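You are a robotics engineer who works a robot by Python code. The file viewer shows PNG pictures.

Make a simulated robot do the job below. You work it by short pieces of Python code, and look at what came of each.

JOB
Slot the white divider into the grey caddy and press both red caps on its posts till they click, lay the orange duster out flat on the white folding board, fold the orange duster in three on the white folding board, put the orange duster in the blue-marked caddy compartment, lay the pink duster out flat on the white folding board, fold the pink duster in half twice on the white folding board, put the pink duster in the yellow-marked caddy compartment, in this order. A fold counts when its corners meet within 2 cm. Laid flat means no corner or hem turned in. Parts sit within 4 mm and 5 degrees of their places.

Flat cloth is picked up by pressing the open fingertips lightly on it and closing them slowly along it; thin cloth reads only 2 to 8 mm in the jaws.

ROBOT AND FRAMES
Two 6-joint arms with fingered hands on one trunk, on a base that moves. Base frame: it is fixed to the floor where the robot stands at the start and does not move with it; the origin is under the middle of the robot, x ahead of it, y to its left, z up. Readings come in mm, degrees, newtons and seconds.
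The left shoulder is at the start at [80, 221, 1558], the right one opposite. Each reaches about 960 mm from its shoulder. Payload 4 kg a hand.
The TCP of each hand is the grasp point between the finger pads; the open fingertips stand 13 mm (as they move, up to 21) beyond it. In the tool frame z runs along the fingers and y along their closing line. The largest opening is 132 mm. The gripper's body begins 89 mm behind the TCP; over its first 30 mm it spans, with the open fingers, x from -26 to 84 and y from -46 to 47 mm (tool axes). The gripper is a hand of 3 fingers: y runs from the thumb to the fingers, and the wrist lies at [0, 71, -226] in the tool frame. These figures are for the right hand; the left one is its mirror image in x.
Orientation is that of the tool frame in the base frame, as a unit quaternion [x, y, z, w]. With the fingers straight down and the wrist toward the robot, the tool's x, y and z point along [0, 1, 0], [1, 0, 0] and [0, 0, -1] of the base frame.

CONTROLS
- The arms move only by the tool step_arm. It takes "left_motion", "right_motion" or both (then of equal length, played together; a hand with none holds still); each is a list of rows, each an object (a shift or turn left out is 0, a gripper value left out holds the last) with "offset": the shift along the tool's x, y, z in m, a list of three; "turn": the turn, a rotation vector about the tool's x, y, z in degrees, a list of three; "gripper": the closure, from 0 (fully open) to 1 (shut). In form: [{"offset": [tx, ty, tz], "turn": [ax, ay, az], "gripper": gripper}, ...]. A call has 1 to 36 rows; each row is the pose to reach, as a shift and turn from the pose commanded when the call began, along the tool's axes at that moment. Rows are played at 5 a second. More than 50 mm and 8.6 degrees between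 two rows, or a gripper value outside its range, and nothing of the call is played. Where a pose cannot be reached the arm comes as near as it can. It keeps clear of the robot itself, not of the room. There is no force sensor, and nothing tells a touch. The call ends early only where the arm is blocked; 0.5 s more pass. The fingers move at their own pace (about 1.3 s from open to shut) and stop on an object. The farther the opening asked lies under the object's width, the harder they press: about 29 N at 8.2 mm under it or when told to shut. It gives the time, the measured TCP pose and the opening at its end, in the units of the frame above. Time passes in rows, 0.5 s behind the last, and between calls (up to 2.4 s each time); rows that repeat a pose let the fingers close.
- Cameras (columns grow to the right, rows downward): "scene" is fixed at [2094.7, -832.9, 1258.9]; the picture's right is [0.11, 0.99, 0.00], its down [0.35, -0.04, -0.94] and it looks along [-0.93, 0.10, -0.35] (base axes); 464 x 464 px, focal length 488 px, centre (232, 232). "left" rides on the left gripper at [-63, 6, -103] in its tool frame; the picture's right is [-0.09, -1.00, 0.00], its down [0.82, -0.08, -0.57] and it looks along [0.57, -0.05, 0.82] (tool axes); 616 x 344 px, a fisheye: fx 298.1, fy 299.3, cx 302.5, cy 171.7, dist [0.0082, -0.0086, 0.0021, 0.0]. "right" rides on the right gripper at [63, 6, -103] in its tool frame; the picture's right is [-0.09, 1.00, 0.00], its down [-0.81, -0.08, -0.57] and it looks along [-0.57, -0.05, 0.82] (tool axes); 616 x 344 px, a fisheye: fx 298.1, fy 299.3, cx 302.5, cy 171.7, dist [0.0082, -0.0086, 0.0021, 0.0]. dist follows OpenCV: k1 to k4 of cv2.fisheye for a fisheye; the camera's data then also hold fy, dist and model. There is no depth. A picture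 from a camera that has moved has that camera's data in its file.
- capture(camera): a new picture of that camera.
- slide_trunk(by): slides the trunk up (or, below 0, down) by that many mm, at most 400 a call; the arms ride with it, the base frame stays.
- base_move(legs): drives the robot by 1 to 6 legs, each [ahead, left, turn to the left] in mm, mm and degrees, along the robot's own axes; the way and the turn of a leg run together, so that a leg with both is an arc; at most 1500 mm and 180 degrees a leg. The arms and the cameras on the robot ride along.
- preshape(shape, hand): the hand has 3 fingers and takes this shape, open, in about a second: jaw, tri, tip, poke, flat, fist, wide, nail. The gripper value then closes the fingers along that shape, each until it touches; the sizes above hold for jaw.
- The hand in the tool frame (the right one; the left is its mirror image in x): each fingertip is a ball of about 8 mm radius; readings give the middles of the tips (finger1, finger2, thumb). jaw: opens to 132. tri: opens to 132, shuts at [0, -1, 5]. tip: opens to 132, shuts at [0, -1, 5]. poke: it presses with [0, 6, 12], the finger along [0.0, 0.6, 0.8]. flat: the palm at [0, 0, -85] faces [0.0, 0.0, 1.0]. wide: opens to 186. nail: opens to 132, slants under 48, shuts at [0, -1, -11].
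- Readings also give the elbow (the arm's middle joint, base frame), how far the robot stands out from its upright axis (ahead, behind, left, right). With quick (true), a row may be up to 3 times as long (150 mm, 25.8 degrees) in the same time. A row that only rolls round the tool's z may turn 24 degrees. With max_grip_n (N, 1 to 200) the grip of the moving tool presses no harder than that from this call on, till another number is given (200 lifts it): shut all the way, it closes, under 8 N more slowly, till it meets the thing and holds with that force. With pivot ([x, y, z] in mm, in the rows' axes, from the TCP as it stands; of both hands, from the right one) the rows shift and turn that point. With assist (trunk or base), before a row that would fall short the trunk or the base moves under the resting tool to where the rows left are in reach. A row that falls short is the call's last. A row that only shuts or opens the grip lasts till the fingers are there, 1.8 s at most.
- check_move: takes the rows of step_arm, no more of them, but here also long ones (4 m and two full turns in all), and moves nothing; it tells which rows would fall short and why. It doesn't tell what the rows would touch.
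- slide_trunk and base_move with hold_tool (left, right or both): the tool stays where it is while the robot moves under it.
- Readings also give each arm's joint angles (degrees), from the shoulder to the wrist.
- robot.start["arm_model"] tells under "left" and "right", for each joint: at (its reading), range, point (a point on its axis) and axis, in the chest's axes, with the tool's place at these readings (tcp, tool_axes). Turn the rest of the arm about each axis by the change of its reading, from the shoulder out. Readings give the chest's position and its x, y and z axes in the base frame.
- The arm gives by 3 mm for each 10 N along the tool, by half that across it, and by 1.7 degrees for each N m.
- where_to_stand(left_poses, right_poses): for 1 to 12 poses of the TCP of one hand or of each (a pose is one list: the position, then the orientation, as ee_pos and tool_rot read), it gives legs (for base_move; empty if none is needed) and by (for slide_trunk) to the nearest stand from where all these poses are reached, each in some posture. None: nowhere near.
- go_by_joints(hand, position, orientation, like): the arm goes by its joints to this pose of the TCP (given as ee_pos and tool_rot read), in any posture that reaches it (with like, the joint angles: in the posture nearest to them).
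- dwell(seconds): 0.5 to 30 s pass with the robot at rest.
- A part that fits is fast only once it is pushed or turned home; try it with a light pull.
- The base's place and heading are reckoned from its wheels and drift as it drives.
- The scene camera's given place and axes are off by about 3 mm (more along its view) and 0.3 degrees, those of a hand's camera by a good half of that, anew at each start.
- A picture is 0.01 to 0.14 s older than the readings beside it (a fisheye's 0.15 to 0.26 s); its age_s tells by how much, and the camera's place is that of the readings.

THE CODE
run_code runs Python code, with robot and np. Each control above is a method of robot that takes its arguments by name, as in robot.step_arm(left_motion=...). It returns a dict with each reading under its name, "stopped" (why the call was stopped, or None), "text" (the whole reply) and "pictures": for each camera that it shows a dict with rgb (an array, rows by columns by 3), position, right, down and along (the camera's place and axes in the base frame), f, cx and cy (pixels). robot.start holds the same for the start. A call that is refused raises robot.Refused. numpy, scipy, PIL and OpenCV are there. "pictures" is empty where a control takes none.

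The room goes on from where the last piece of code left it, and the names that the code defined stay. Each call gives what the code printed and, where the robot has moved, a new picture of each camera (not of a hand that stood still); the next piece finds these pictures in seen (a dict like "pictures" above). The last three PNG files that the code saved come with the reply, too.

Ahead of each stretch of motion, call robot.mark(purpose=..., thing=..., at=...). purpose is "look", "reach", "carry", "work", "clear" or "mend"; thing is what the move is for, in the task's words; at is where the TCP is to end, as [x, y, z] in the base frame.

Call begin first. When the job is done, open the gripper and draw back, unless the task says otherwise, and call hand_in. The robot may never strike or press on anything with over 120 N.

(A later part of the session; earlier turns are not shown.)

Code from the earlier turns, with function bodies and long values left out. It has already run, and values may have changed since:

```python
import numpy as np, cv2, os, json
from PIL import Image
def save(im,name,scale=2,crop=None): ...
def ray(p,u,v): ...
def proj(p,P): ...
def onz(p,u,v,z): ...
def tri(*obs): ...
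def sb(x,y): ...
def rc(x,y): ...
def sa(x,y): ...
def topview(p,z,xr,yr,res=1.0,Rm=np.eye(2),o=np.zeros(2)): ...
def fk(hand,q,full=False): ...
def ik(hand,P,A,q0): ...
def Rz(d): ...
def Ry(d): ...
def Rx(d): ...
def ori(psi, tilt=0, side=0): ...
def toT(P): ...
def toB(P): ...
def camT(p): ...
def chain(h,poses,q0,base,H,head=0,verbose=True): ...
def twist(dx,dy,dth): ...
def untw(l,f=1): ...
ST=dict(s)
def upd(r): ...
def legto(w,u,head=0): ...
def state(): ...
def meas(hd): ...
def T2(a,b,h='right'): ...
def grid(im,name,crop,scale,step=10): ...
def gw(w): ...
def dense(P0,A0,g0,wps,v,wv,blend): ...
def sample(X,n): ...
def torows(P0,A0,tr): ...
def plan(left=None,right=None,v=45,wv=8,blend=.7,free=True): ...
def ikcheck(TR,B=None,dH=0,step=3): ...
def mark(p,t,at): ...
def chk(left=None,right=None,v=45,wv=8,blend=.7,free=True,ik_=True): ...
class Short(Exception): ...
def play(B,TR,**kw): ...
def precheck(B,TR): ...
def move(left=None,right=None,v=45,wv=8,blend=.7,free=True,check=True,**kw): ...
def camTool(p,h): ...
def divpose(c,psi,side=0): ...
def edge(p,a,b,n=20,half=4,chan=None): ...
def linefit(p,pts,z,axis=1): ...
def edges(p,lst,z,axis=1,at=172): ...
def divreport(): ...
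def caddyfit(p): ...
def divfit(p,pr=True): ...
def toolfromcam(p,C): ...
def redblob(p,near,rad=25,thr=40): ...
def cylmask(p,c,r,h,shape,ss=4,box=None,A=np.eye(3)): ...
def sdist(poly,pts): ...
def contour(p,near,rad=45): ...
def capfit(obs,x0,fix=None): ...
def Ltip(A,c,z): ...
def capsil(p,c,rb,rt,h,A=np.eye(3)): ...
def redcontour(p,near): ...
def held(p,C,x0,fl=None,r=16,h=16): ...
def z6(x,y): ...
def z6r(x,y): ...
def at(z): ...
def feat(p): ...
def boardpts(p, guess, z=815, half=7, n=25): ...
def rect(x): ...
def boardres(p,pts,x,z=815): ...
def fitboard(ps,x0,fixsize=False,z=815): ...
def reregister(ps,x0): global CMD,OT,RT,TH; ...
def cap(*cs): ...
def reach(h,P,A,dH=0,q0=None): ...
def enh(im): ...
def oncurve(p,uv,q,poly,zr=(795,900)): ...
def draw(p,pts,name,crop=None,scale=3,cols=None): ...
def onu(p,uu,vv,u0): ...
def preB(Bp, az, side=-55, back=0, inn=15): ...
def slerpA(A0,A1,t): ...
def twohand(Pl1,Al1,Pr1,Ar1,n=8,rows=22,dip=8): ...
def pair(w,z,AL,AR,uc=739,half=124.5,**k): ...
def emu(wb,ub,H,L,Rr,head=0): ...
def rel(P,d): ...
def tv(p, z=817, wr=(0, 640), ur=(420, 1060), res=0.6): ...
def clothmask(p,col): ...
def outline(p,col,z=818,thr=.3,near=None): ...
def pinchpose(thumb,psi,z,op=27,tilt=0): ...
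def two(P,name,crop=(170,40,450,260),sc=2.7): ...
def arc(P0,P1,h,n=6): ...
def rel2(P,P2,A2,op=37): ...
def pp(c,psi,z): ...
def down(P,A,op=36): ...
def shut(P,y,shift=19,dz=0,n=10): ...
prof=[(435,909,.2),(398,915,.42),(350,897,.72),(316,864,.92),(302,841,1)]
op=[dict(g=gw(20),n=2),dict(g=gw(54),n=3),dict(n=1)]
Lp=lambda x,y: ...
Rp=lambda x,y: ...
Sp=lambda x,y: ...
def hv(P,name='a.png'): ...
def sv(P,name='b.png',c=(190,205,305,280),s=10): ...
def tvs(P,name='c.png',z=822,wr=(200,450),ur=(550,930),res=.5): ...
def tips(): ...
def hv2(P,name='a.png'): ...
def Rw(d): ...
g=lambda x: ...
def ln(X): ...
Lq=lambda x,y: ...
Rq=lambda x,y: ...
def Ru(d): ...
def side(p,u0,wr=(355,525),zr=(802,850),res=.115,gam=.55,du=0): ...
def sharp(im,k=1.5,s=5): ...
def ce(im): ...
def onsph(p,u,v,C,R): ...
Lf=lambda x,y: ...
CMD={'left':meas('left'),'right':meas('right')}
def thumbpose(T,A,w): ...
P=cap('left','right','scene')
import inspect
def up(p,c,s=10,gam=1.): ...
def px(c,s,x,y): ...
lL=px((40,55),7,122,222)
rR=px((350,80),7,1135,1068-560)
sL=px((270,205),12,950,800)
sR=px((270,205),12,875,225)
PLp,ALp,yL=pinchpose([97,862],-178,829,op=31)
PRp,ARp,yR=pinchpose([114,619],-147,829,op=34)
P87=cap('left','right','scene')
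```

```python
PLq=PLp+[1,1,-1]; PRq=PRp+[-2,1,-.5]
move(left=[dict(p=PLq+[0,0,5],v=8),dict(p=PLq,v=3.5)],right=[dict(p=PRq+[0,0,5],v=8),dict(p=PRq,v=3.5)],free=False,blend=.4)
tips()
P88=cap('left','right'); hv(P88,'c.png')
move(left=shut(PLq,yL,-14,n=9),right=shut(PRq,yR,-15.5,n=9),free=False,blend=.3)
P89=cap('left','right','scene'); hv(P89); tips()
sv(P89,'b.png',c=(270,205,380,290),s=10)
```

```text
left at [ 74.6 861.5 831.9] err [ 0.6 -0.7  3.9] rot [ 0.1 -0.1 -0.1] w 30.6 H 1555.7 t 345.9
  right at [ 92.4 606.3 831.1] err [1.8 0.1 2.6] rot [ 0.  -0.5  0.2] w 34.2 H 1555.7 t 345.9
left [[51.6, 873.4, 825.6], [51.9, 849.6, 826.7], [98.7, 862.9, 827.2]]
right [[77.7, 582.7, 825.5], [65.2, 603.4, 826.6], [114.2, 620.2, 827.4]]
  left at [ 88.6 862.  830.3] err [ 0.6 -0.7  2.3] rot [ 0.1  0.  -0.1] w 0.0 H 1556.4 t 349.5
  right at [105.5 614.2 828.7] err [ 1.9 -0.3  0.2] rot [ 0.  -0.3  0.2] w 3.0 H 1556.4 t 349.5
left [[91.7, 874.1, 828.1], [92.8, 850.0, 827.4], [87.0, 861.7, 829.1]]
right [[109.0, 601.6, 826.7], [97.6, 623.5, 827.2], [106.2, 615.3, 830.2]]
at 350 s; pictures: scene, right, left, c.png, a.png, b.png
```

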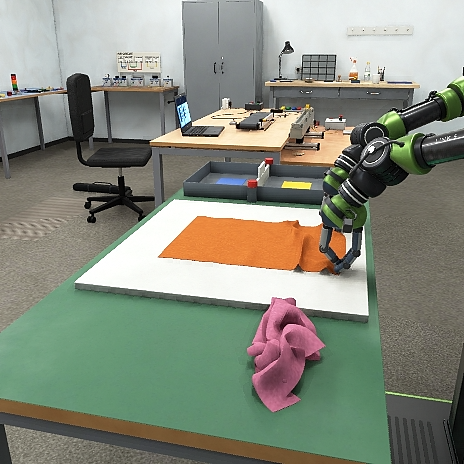

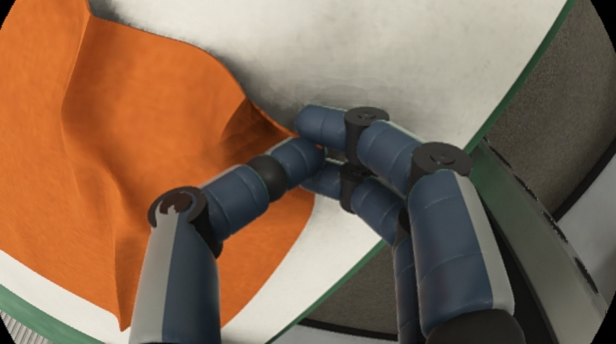

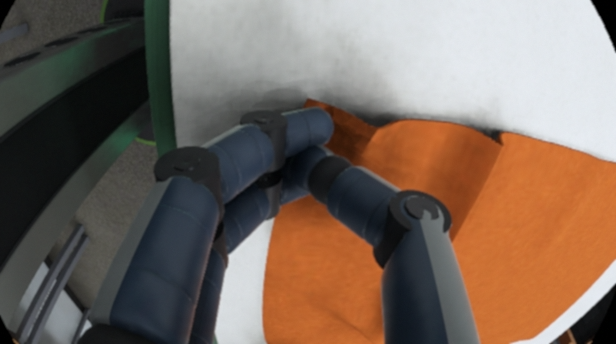

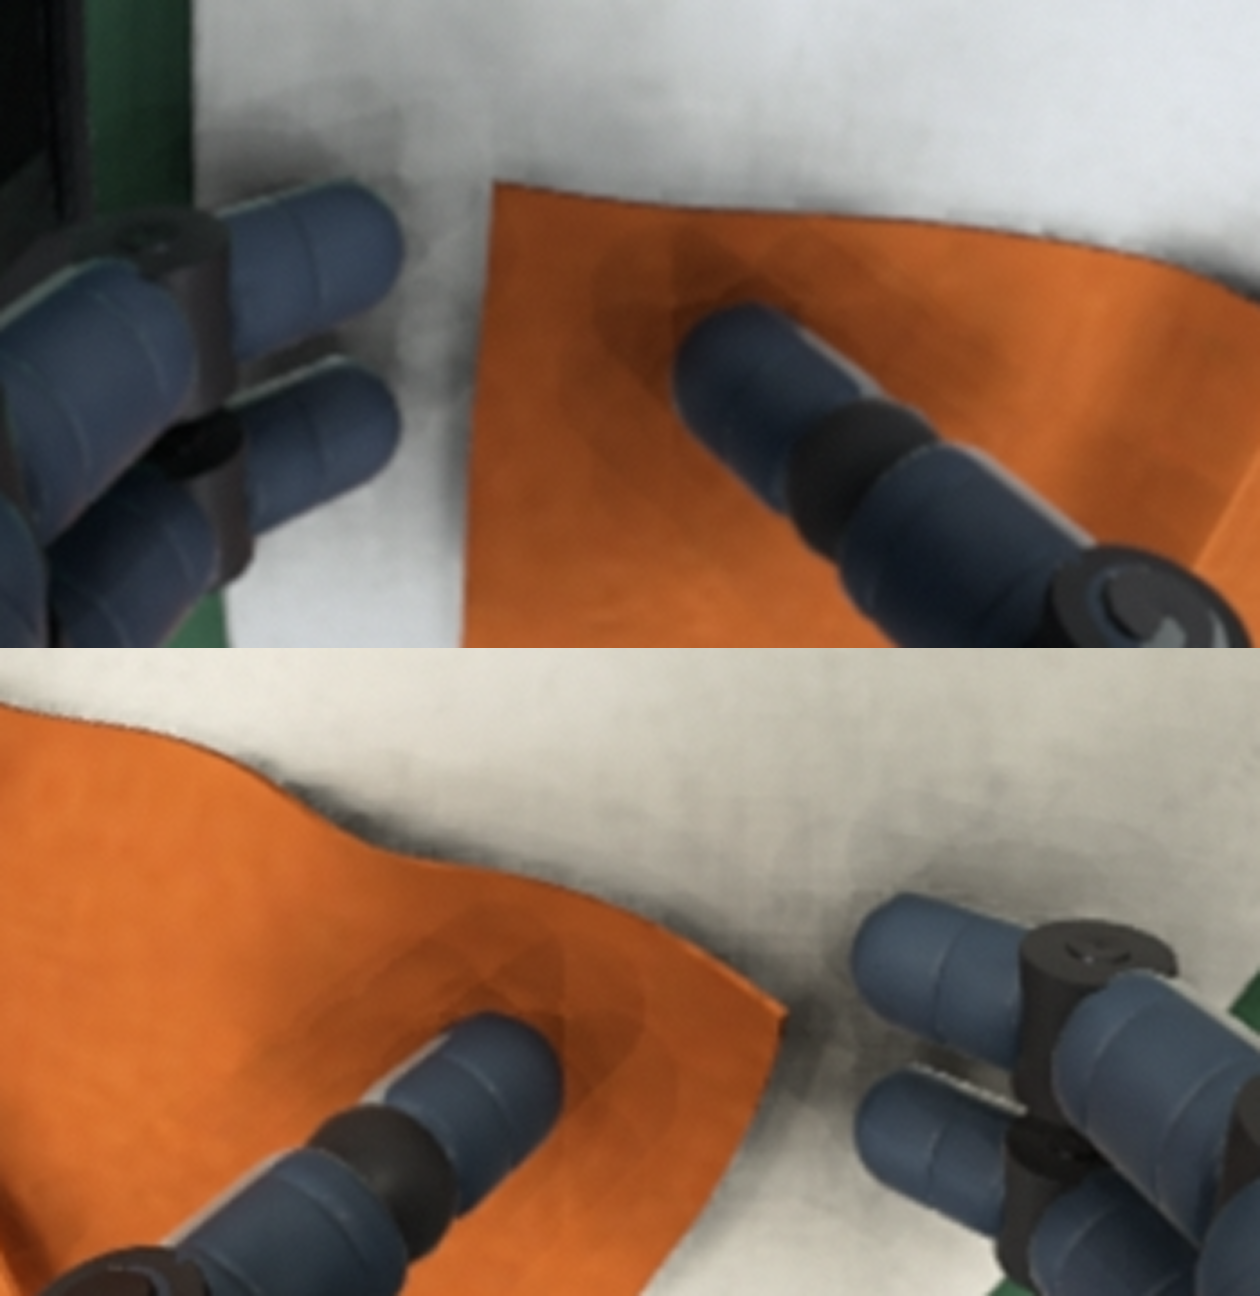

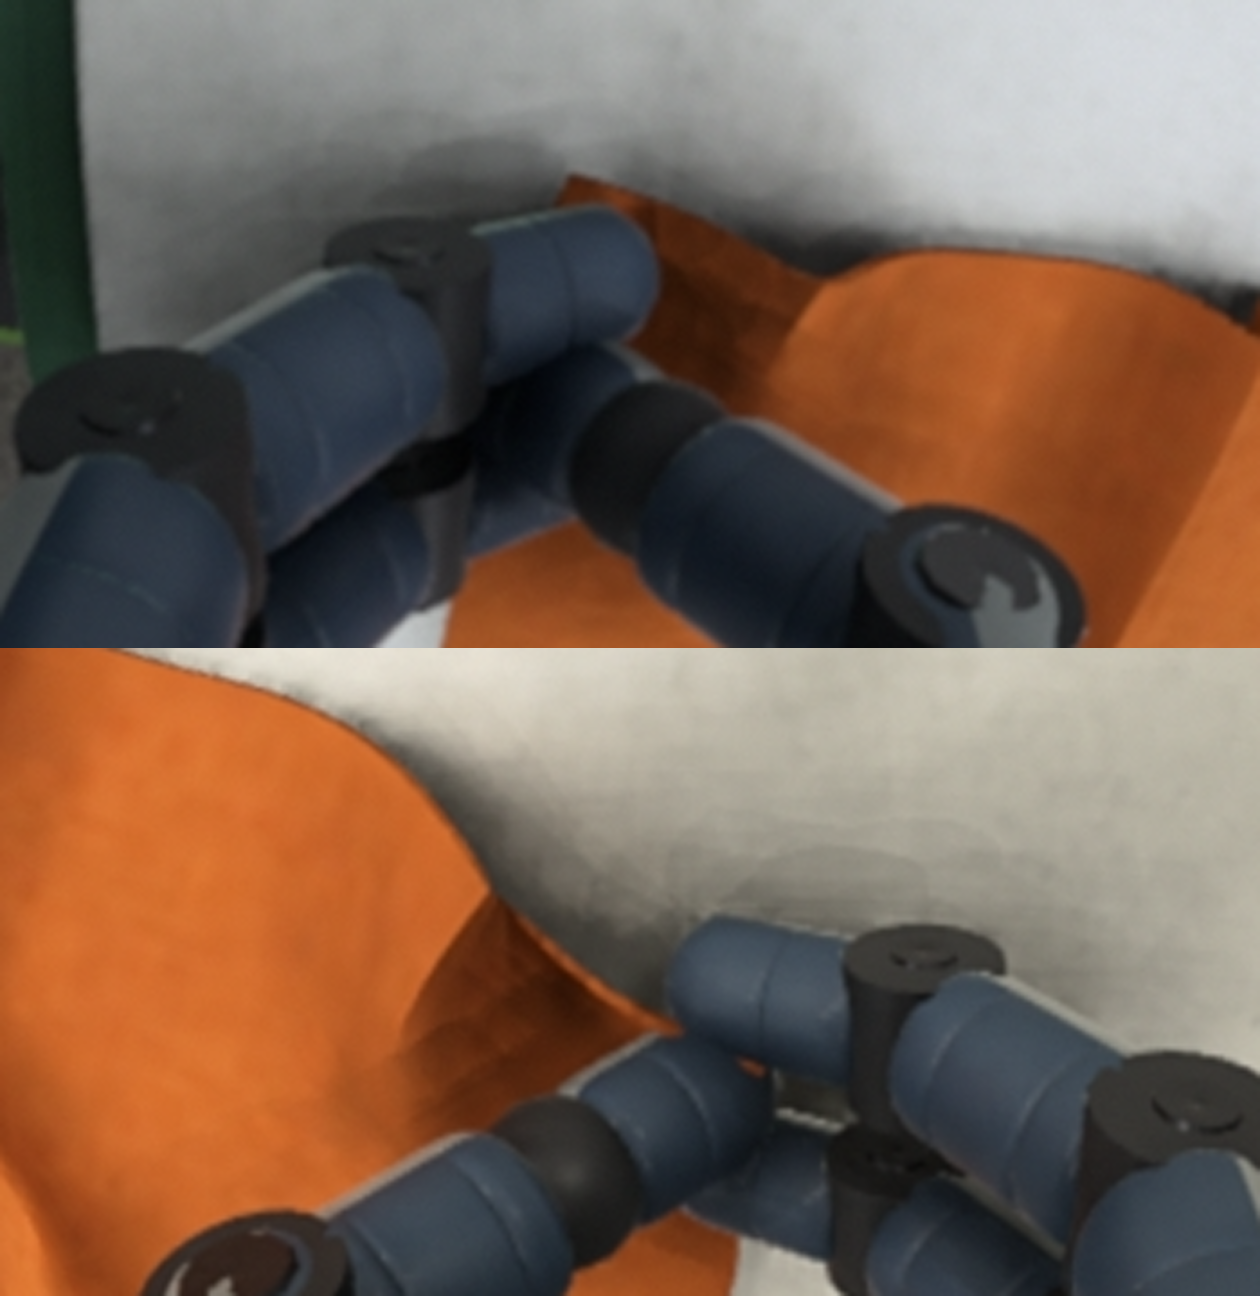

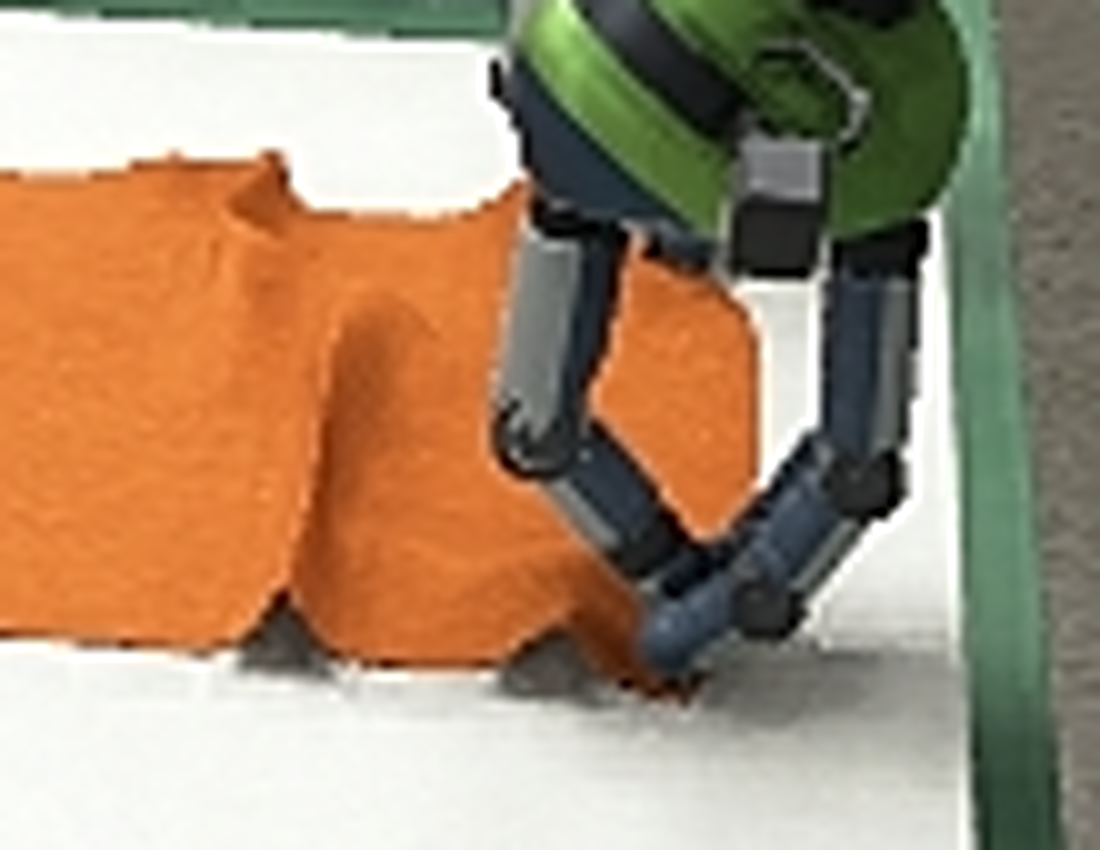

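```python
def hL(x,y): return px((150,50),3.6,x,y)
def hR(x,y): return px((110,30),3.6,x,y-648)
print('apex',tri((P89['left'],*hL(822,279)),(P89['scene'],*px((270,205),10,566,625))))
print('corner',tri((P89['left'],*hL(570,175)),(P89['scene'],*px((270,205),10,690,698))), onz(P89['left'],*hL(570,175),818))
print('ridge in',onz(P89['left'],*hL(765,375),832), 'base',onz(P89['left'],*hL(930,252),818))
Image.fromarray(np.vstack([side(P89['scene'],882,wr=(50,230),zr=(805,860),res=.15),side(P89['left'],883,wr=(50,230),zr=(805,860),res=.15)])).save('b.png')
Image.fromarray(np.vstack([up(P89['right'],(220,80,370,230),7,.55)])).save('a.png')
tvs(P89,'c.png',z=824,wr=(30,250),ur=(540,930),res=.45)
```

```text
apex (array([113.6, 880.1, 828.5]), [1.5, 1.5])
corner (array([ 86.4, 882.5, 814.9]), [1.0, 1.0]) [ 87.2 883.6 818. ]
ridge in [110.6 868.9 832. ] base [131.3 880.6 818. ]
at 350 s; pictures: b.png, a.png, c.png
```

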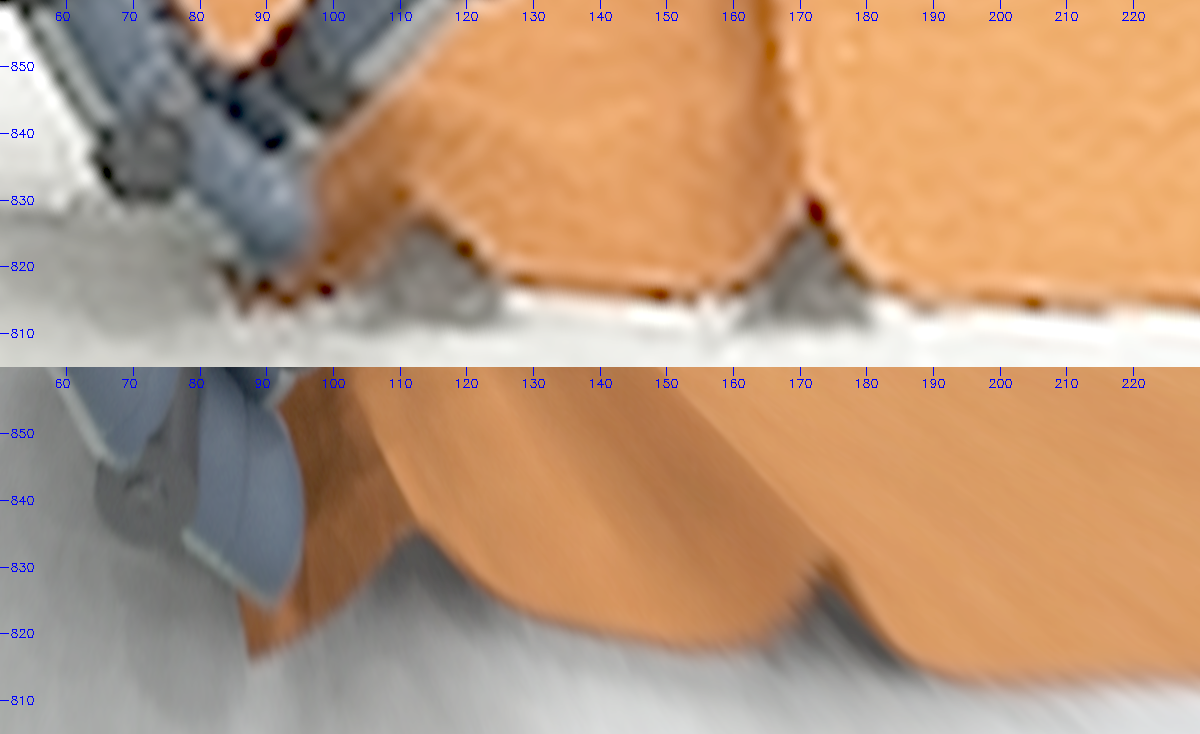

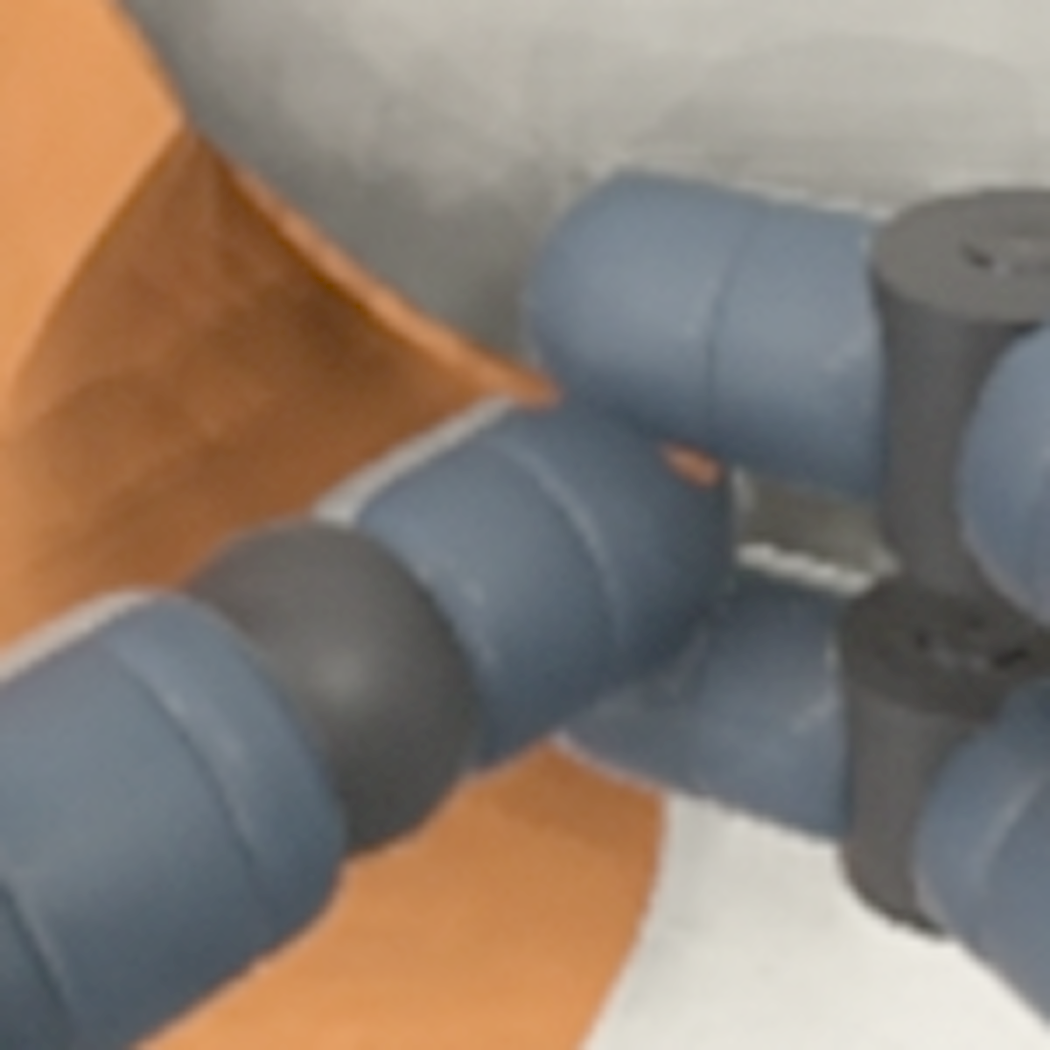

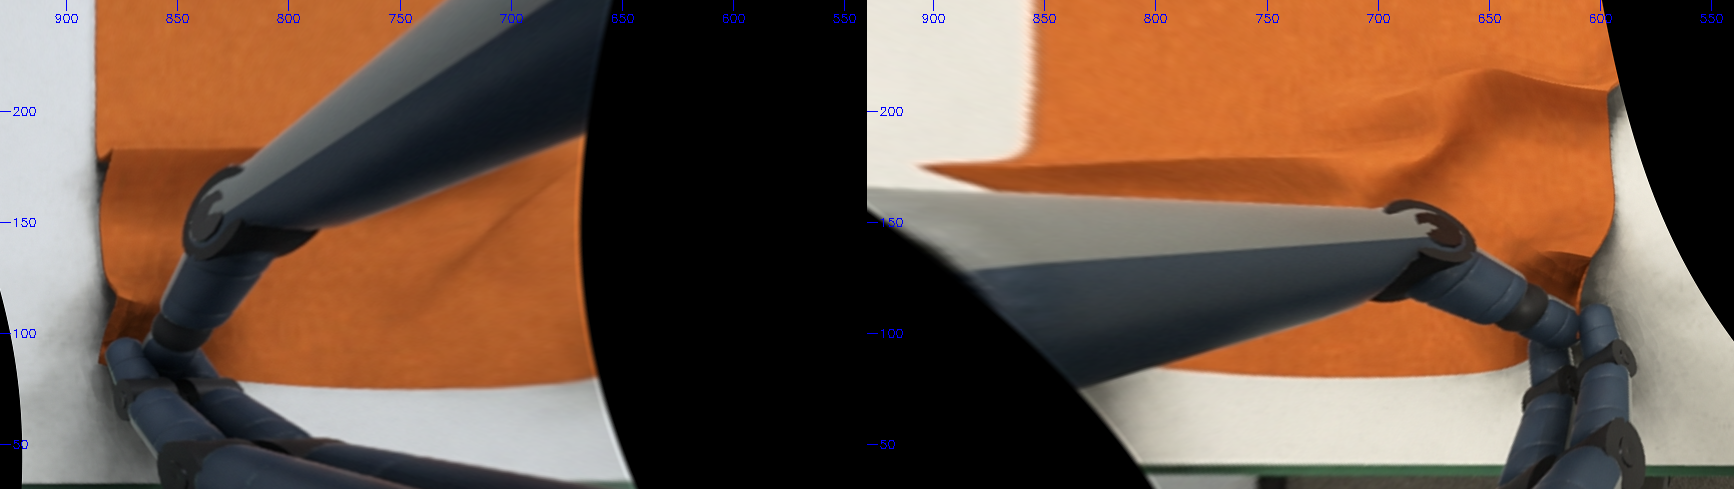

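```python
print(ST['left_fingertips'],ST['right_fingertips'])
mark('mend','orange duster, near left corner',[88,862,848])
Pl,Al=CMD['left']; Pr,Ar=CMD['right']
move(left=[dict(p=Pl+[0,0,12],n=2),dict(p=[88,863,850],g=gw(31),n=3)],right=[dict(p=Pr+[0,0,12],n=2),dict(p=Pr+[-4,-2,22],n=3)],free=False,blend=.4)
P90=cap('left','right','scene'); hv(P90); tips(); print(ST['left_fingertips'],ST['right_fingertips'])
Image.fromarray(np.vstack([side(P90['scene'],882,wr=(50,230),zr=(805,860),res=.15),side(P90['left'],883,wr=(50,230),zr=(805,860),res=.15)])).save('b.png')
tvs(P90,'c.png',z=820,wr=(10,250),ur=(540,930),res=.45)
```

```text
[[-12.0, -3.5, 2.2], [12.1, -3.8, 2.9], [0.2, 1.6, 1.2]] [[12.4, 4.0, 2.0], [-12.1, 1.6, 1.5], [-0.5, -1.2, -1.5]]
  left at [ 87.3 863.9 850.5] err [-0.7  0.9  0.5] rot [ 0.2  0.  -0.1] w 30.3 H 1556.5 t 352.2
  right at [100.9 611.7 850.7] err [ 1.3 -0.9  0.2] rot [ 0.  -0.3  0.2] w 3.0 H 1556.5 t 352.2
left [[63.1, 875.7, 845.8], [64.2, 851.5, 845.3], [111.6, 865.2, 846.2]]
right [[104.4, 599.1, 848.7], [93.0, 620.9, 849.2], [101.7, 612.7, 852.2]]
[[-12.6, 23.8, 4.8], [11.6, 23.5, 5.2], [-0.5, -24.4, 4.3]] [[12.4, 4.0, 2.0], [-12.1, 1.6, 1.5], [-0.5, -1.2, -1.5]]
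at 352 s; pictures: scene, right, left, a.png, b.png, c.png
```

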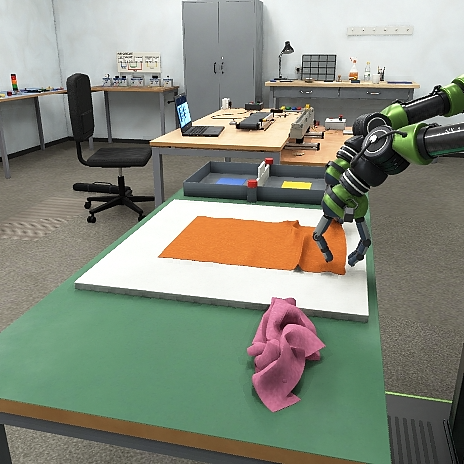

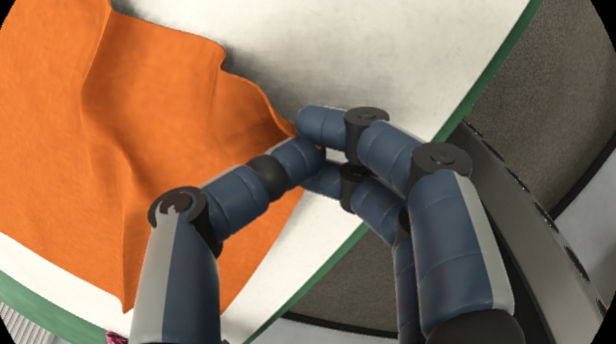

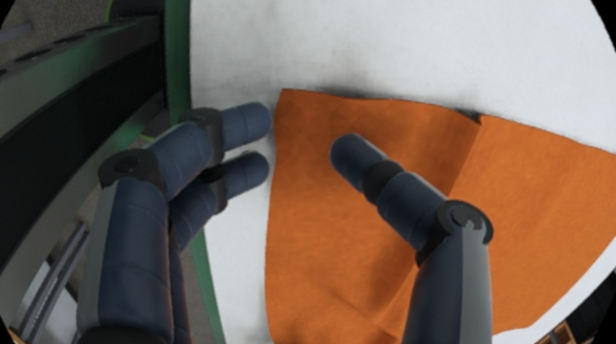

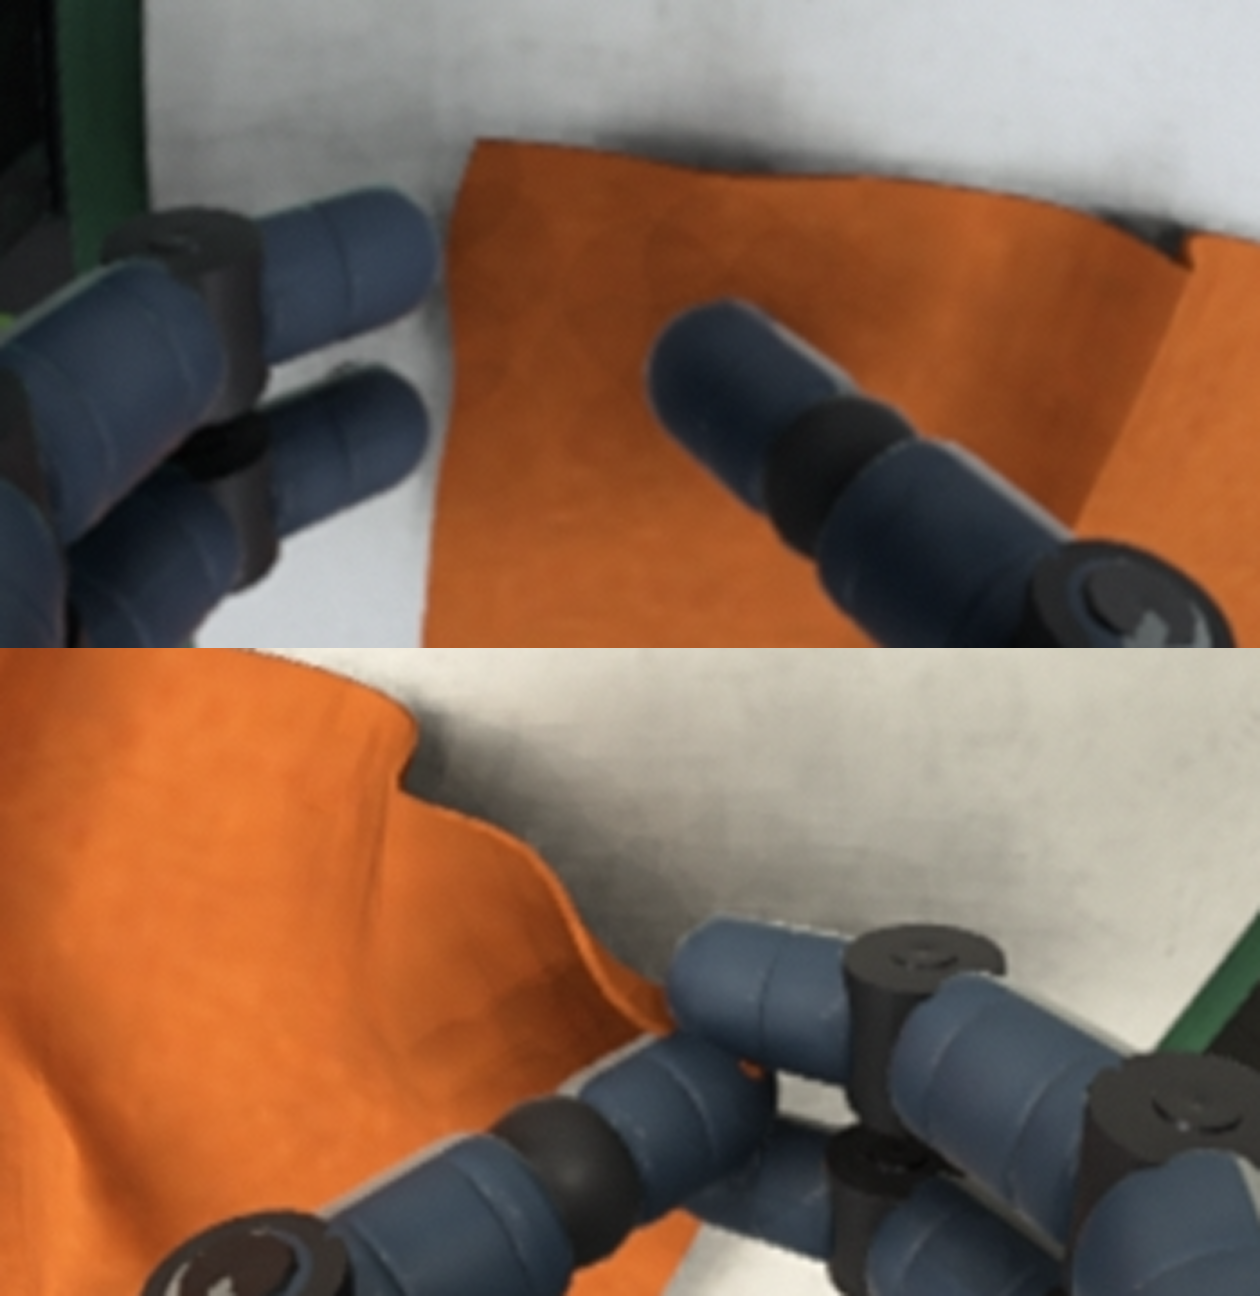

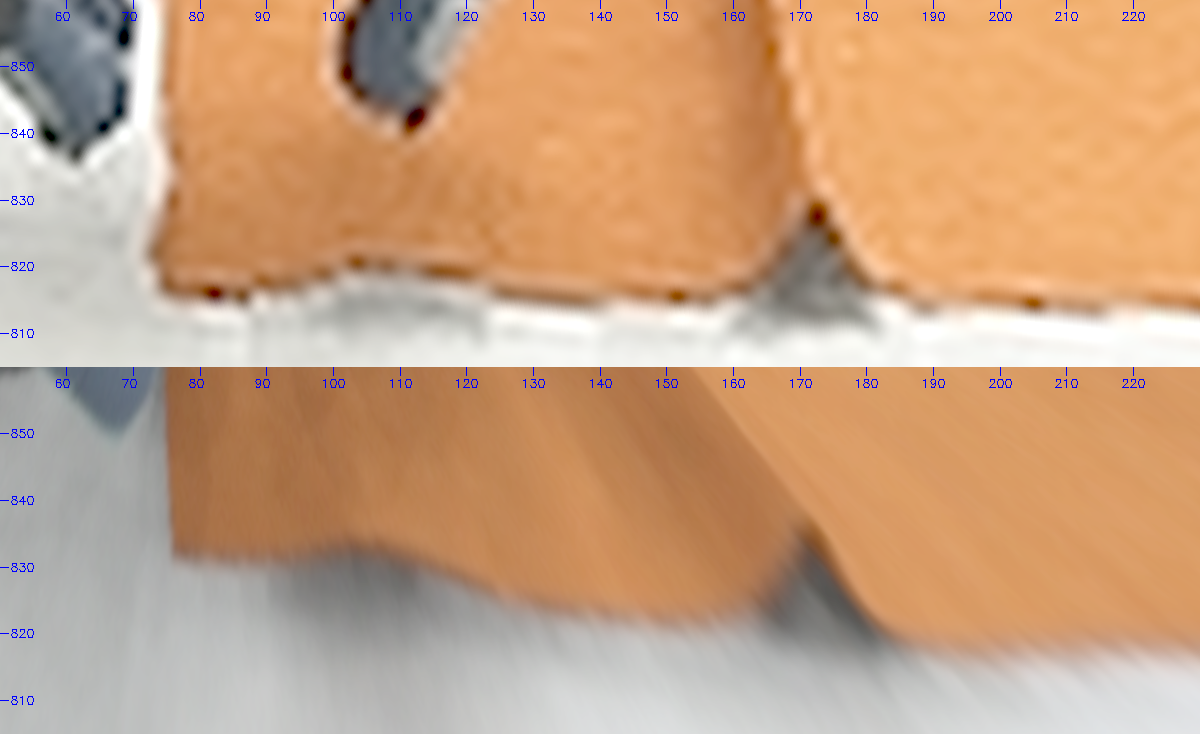

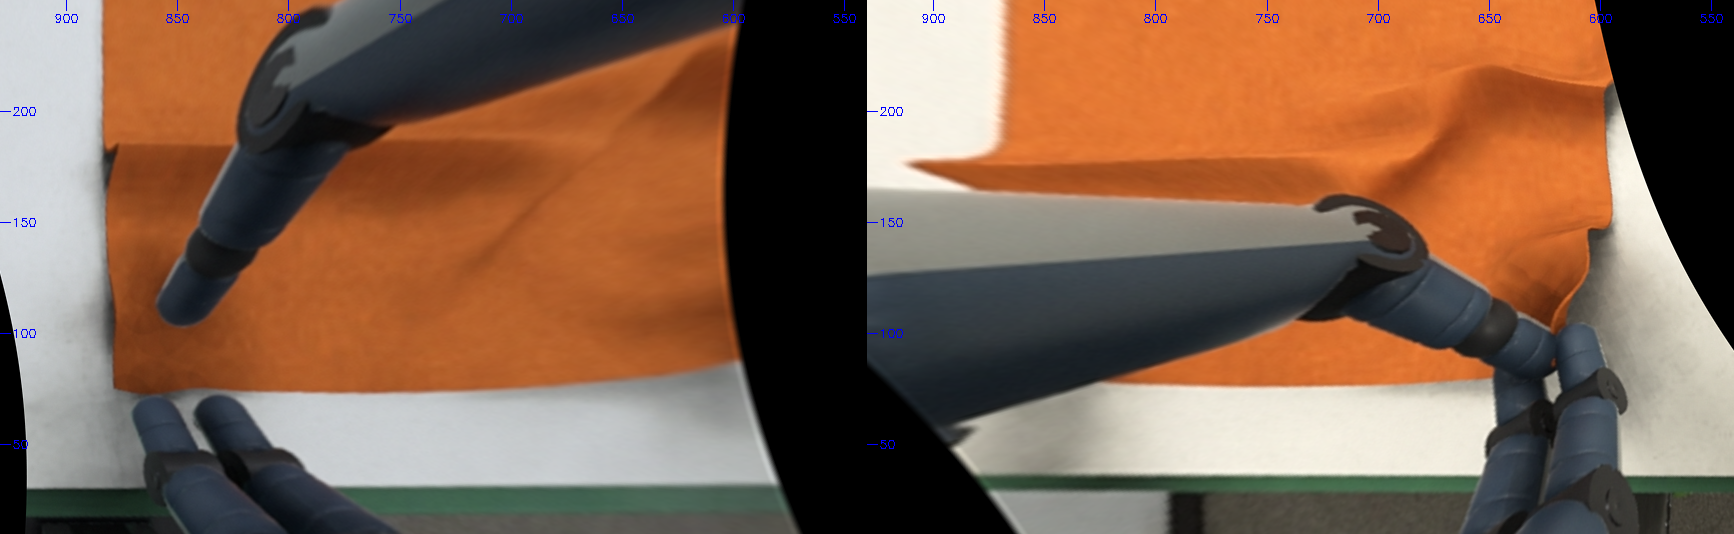

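```python
print({k:ST[k] for k in ST if 'stand' in k or 'out' in k})
for tl in (3,0,-10,-17):
    A=ori(-178,tl); T=np.array([50,862,827.3]); Pp=thumbpose(T,A,31)
    print(tl,Pp.round(1),'fingers',(Pp+A@[0,24,5]).round(1),reach('left',Pp,A))
for w in (40,20,10):
    for ps in(-147,-140,-130,-120):
        print(w,ps,reach('right',[w,603,845],ori(ps)))
# board near edge and hem, from the left camera
p=P90['left']
print('corner',onz(p,*hL(477,141),817),'hem',[onz(p,*hL(x,y),817).round(1) for x,y in[(452,220),(452,350),(432,500),(422,640)]])
print('edge',[onz(p,*hL(x,y),815).round(1) for x,y in[(143,20),(144,120),(148,200)]])
```

```text
{'stands out': [339.0, 290.0, 394.0, 352.0], 'left hand out of reach, approached as far as the arm can': 'row 2 (row 2: joint 5 at its end (1 is at the shoulder); short by 9.0 mm and 3.0 degrees)', "left joints allow a turn about the tool's z of": [10.0, -120.0], "right joints allow a turn about the tool's z of": [0.0, -140.0]}
3 [ 25.5 861.1 832.9] fingers [  1.3 860.3 829.2] ([-51.0, -35.0, 0.0, 102.0, -38.0, -50.0, -106.0], 0.0)
0 [ 25.2 861.1 831.6] fingers [  1.2 860.3 826.6] ([-56.0, -35.0, 0.0, 102.0, -44.0, -52.0, -99.0], 0.0)
-10 [ 24.8 861.1 827.2] fingers [  2.1 860.3 818.1] ([-76.0, -36.0, 0.0, 98.0, -56.0, -64.0, -75.0], 0.0)
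-17 [ 25.  861.1 824.2] fingers [  3.6 860.4 812.4] ([-90.0, -34.0, 0.0, 94.0, -60.0, -76.0, -63.0], 0.0)
40 -147 ([-29.0, -37.0, 0.0, 105.0, 6.0, -28.0, 172.0], 2.7)
40 -140 ([-27.0, -37.0, 0.0, 105.0, 17.0, -30.0, 155.0], 0.0)
40 -130 ([-21.0, -37.0, 0.0, 105.0, 32.0, -36.0, 130.0], 0.0)
40 -120 ([-16.0, -36.0, 0.0, 104.0, 39.0, -45.0, 113.0], 0.0)
20 -147 ([-31.0, -40.0, 0.0, 106.0, 8.0, -26.0, 172.0], 8.0)
20 -140 ([-33.0, -40.0, 0.0, 106.0, 10.0, -27.0, 166.0], 0.0)
20 -130 ([-25.0, -39.0, 0.0, 106.0, 30.0, -33.0, 135.0], 0.0)
20 -120 ([-19.0, -38.0, 0.0, 105.0, 39.0, -42.0, 115.0], 0.0)
10 -147 ([-31.0, -41.0, 0.0, 106.0, 8.0, -25.0, 172.0], 10.7)
10 -140 ([-36.0, -41.0, 0.0, 106.0, 6.0, -26.0, 172.0], 0.7)
10 -130 ([-28.0, -40.0, 0.0, 106.0, 28.0, -31.0, 139.0], 0.0)
10 -120 ([-21.0, -40.0, 0.0, 106.0, 39.0, -40.0, 117.0], 0.0)
corner [ 75.4 877.5 817. ] hem [array([ 73.1, 865.7, 817. ]), array([ 74.8, 845. , 817. ]), array([ 73.6, 816.6, 817. ]), array([ 73.5, 784.1, 817. ])]
edge [array([ 28.5, 890.6, 815. ]), array([ 28.3, 876.1, 815. ]), array([ 28.5, 863.9, 815. ])]
at 352 s; pictures: none, as the robot has not moved
```

```python
for wb in (-184,-244,-300):
    q0=None
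    out=[]
    for tl in (3,-10,-17,-23):
        A=ori(-178,tl); T=np.array([50+(-184-wb),862,827.3]); Pp=thumbpose(T,A,25)
        out.append(reach('left',Pp,A))
    print(wb,out)
T=np.array([50,862,826.]) 
Lw=[dict(p=thumbpose(T+[58,0,0],ori(-178,3),38),A=ori(-178,3)),dict(p=thumbpose(T,ori(-178,3),38),A=ori(-178,3)),dict(p=thumbpose(T,ori(-178,-16),38),A=ori(-178,-16)),dict(p=thumbpose(T,ori(-178,-22),22),A=ori(-178,-22))]
Rw_=[dict(p=np.array([100,610,850]),A=ori(-145))]+[dict(p=np.array([30,603,845]),A=ori(-136))]*3
print(emu(-184.2,729.9,1556.5,Lw,Rw_))
```

```text
-184 [([-50.0, -35.0, 0.0, 102.0, -38.0, -50.0, -108.0], 0.0), ([-74.0, -36.0, 0.0, 98.0, -57.0, -62.0, -76.0], 0.0), ([-89.0, -34.0, 0.0, 94.0, -60.0, -74.0, -64.0], 0.0), ([-100.0, -33.0, 0.0, 90.0, -61.0, -85.0, -56.0], 0.0)]
-244 [([-34.0, -28.0, 0.0, 99.0, -30.0, -44.0, -127.0], 0.0), ([-47.0, -32.0, 0.0, 96.0, -57.0, -43.0, -95.0], 0.0), ([-57.0, -32.0, 0.0, 93.0, -69.0, -50.0, -78.0], 0.0), ([-66.0, -32.0, 0.0, 89.0, -76.0, -58.0, -67.0], 0.0)]
-300 [([-26.0, -22.0, 0.0, 95.0, -24.0, -43.0, -139.0], 0.0), ([-34.0, -26.0, 0.0, 93.0, -51.0, -35.0, -110.0], 0.0), ([-39.0, -27.0, 0.0, 91.0, -69.0, -36.0, -90.0], 0.0), ([-44.0, -27.0, 0.0, 87.0, -82.0, -40.0, -75.0], 0.0)]
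every row is in reach
at 352 s; pictures: scene
```

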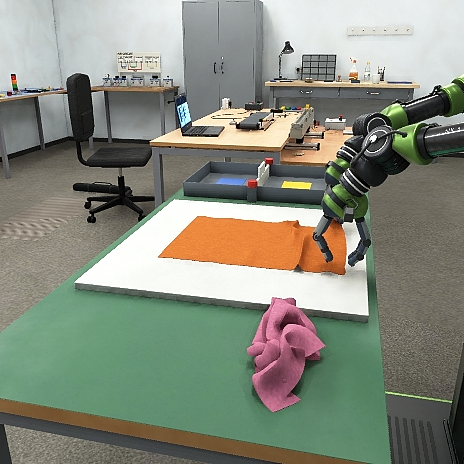

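```python
A=ori(-178,1.5); T=np.array([110,859,825.3])
mark('mend','orange duster, near hem to the board edge',thumbpose(T,A,38)-[60,0,0])
move(left=[dict(p=thumbpose(T+[0,0,7],A,38),A=A,g=gw(38),v=8),dict(p=thumbpose(T,A,38),v=3.5)],right=[dict(p=[80,604,846],A=ori(-142),n=4)],free=False,blend=.4)
tips()
upd(robot.base_move(legs=[[-60,0,0]])); 
old=dict(CMD); state(); tips()
P91=cap('left','right','scene'); hv(P91)
Image.fromarray(np.vstack([side(P91['scene'],878,wr=(-30,150),zr=(795,860),res=.15),side(P91['left'],878,wr=(-30,150),zr=(795,860),res=.15)])).save('b.png')
tvs(P91,'c.png',z=816,wr=(-40,250),ur=(540,930),res=.45)
```

```text
left at [ 82.7 859.  830.2] err [ 0.9  1.  -0.1] rot [-0.1 -0.5 -0.1] w 37.6 H 1556.5 t 353.7
  right at [ 81.9 603.4 846.6] err [ 1.9 -0.6  0.6] rot [ 0.1 -0.1  0.2] w 3.0 H 1556.5 t 353.7
left [[56.0, 870.1, 824.9], [55.6, 846.4, 825.6], [111.8, 860.0, 825.3]]
right [[86.5, 591.2, 844.6], [73.2, 612.0, 845.1], [82.6, 604.6, 848.1]]
t 355.5 base [-242.9  729.2] 0.2 H 1556.0
left [ 23.2 859.1 831.7] y [-1.0, -0.03, 0.02] z [-0.02, -0.002, -1.0] psi -178.1 w 37.2 [-38.4, -30.0, 0.0, 99.7, -35.6, -43.9, -119.5]
right [ 23.6 603.1 845.7] y [-0.79, -0.62, -0.0] z [0.002, 0.001, -1.0] psi -141.8 w 3.0 [-20.9, -32.9, 0.0, 103.4, 20.0, -33.2, 150.0]
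left [[-3.5, 870.2, 826.4], [-3.9, 846.4, 827.2], [52.3, 860.1, 826.7]]
right [[28.1, 590.9, 843.7], [14.9, 611.7, 844.2], [24.2, 604.3, 847.2]]
at 356 s; pictures: scene, right, left, a.png, b.png, c.png
```

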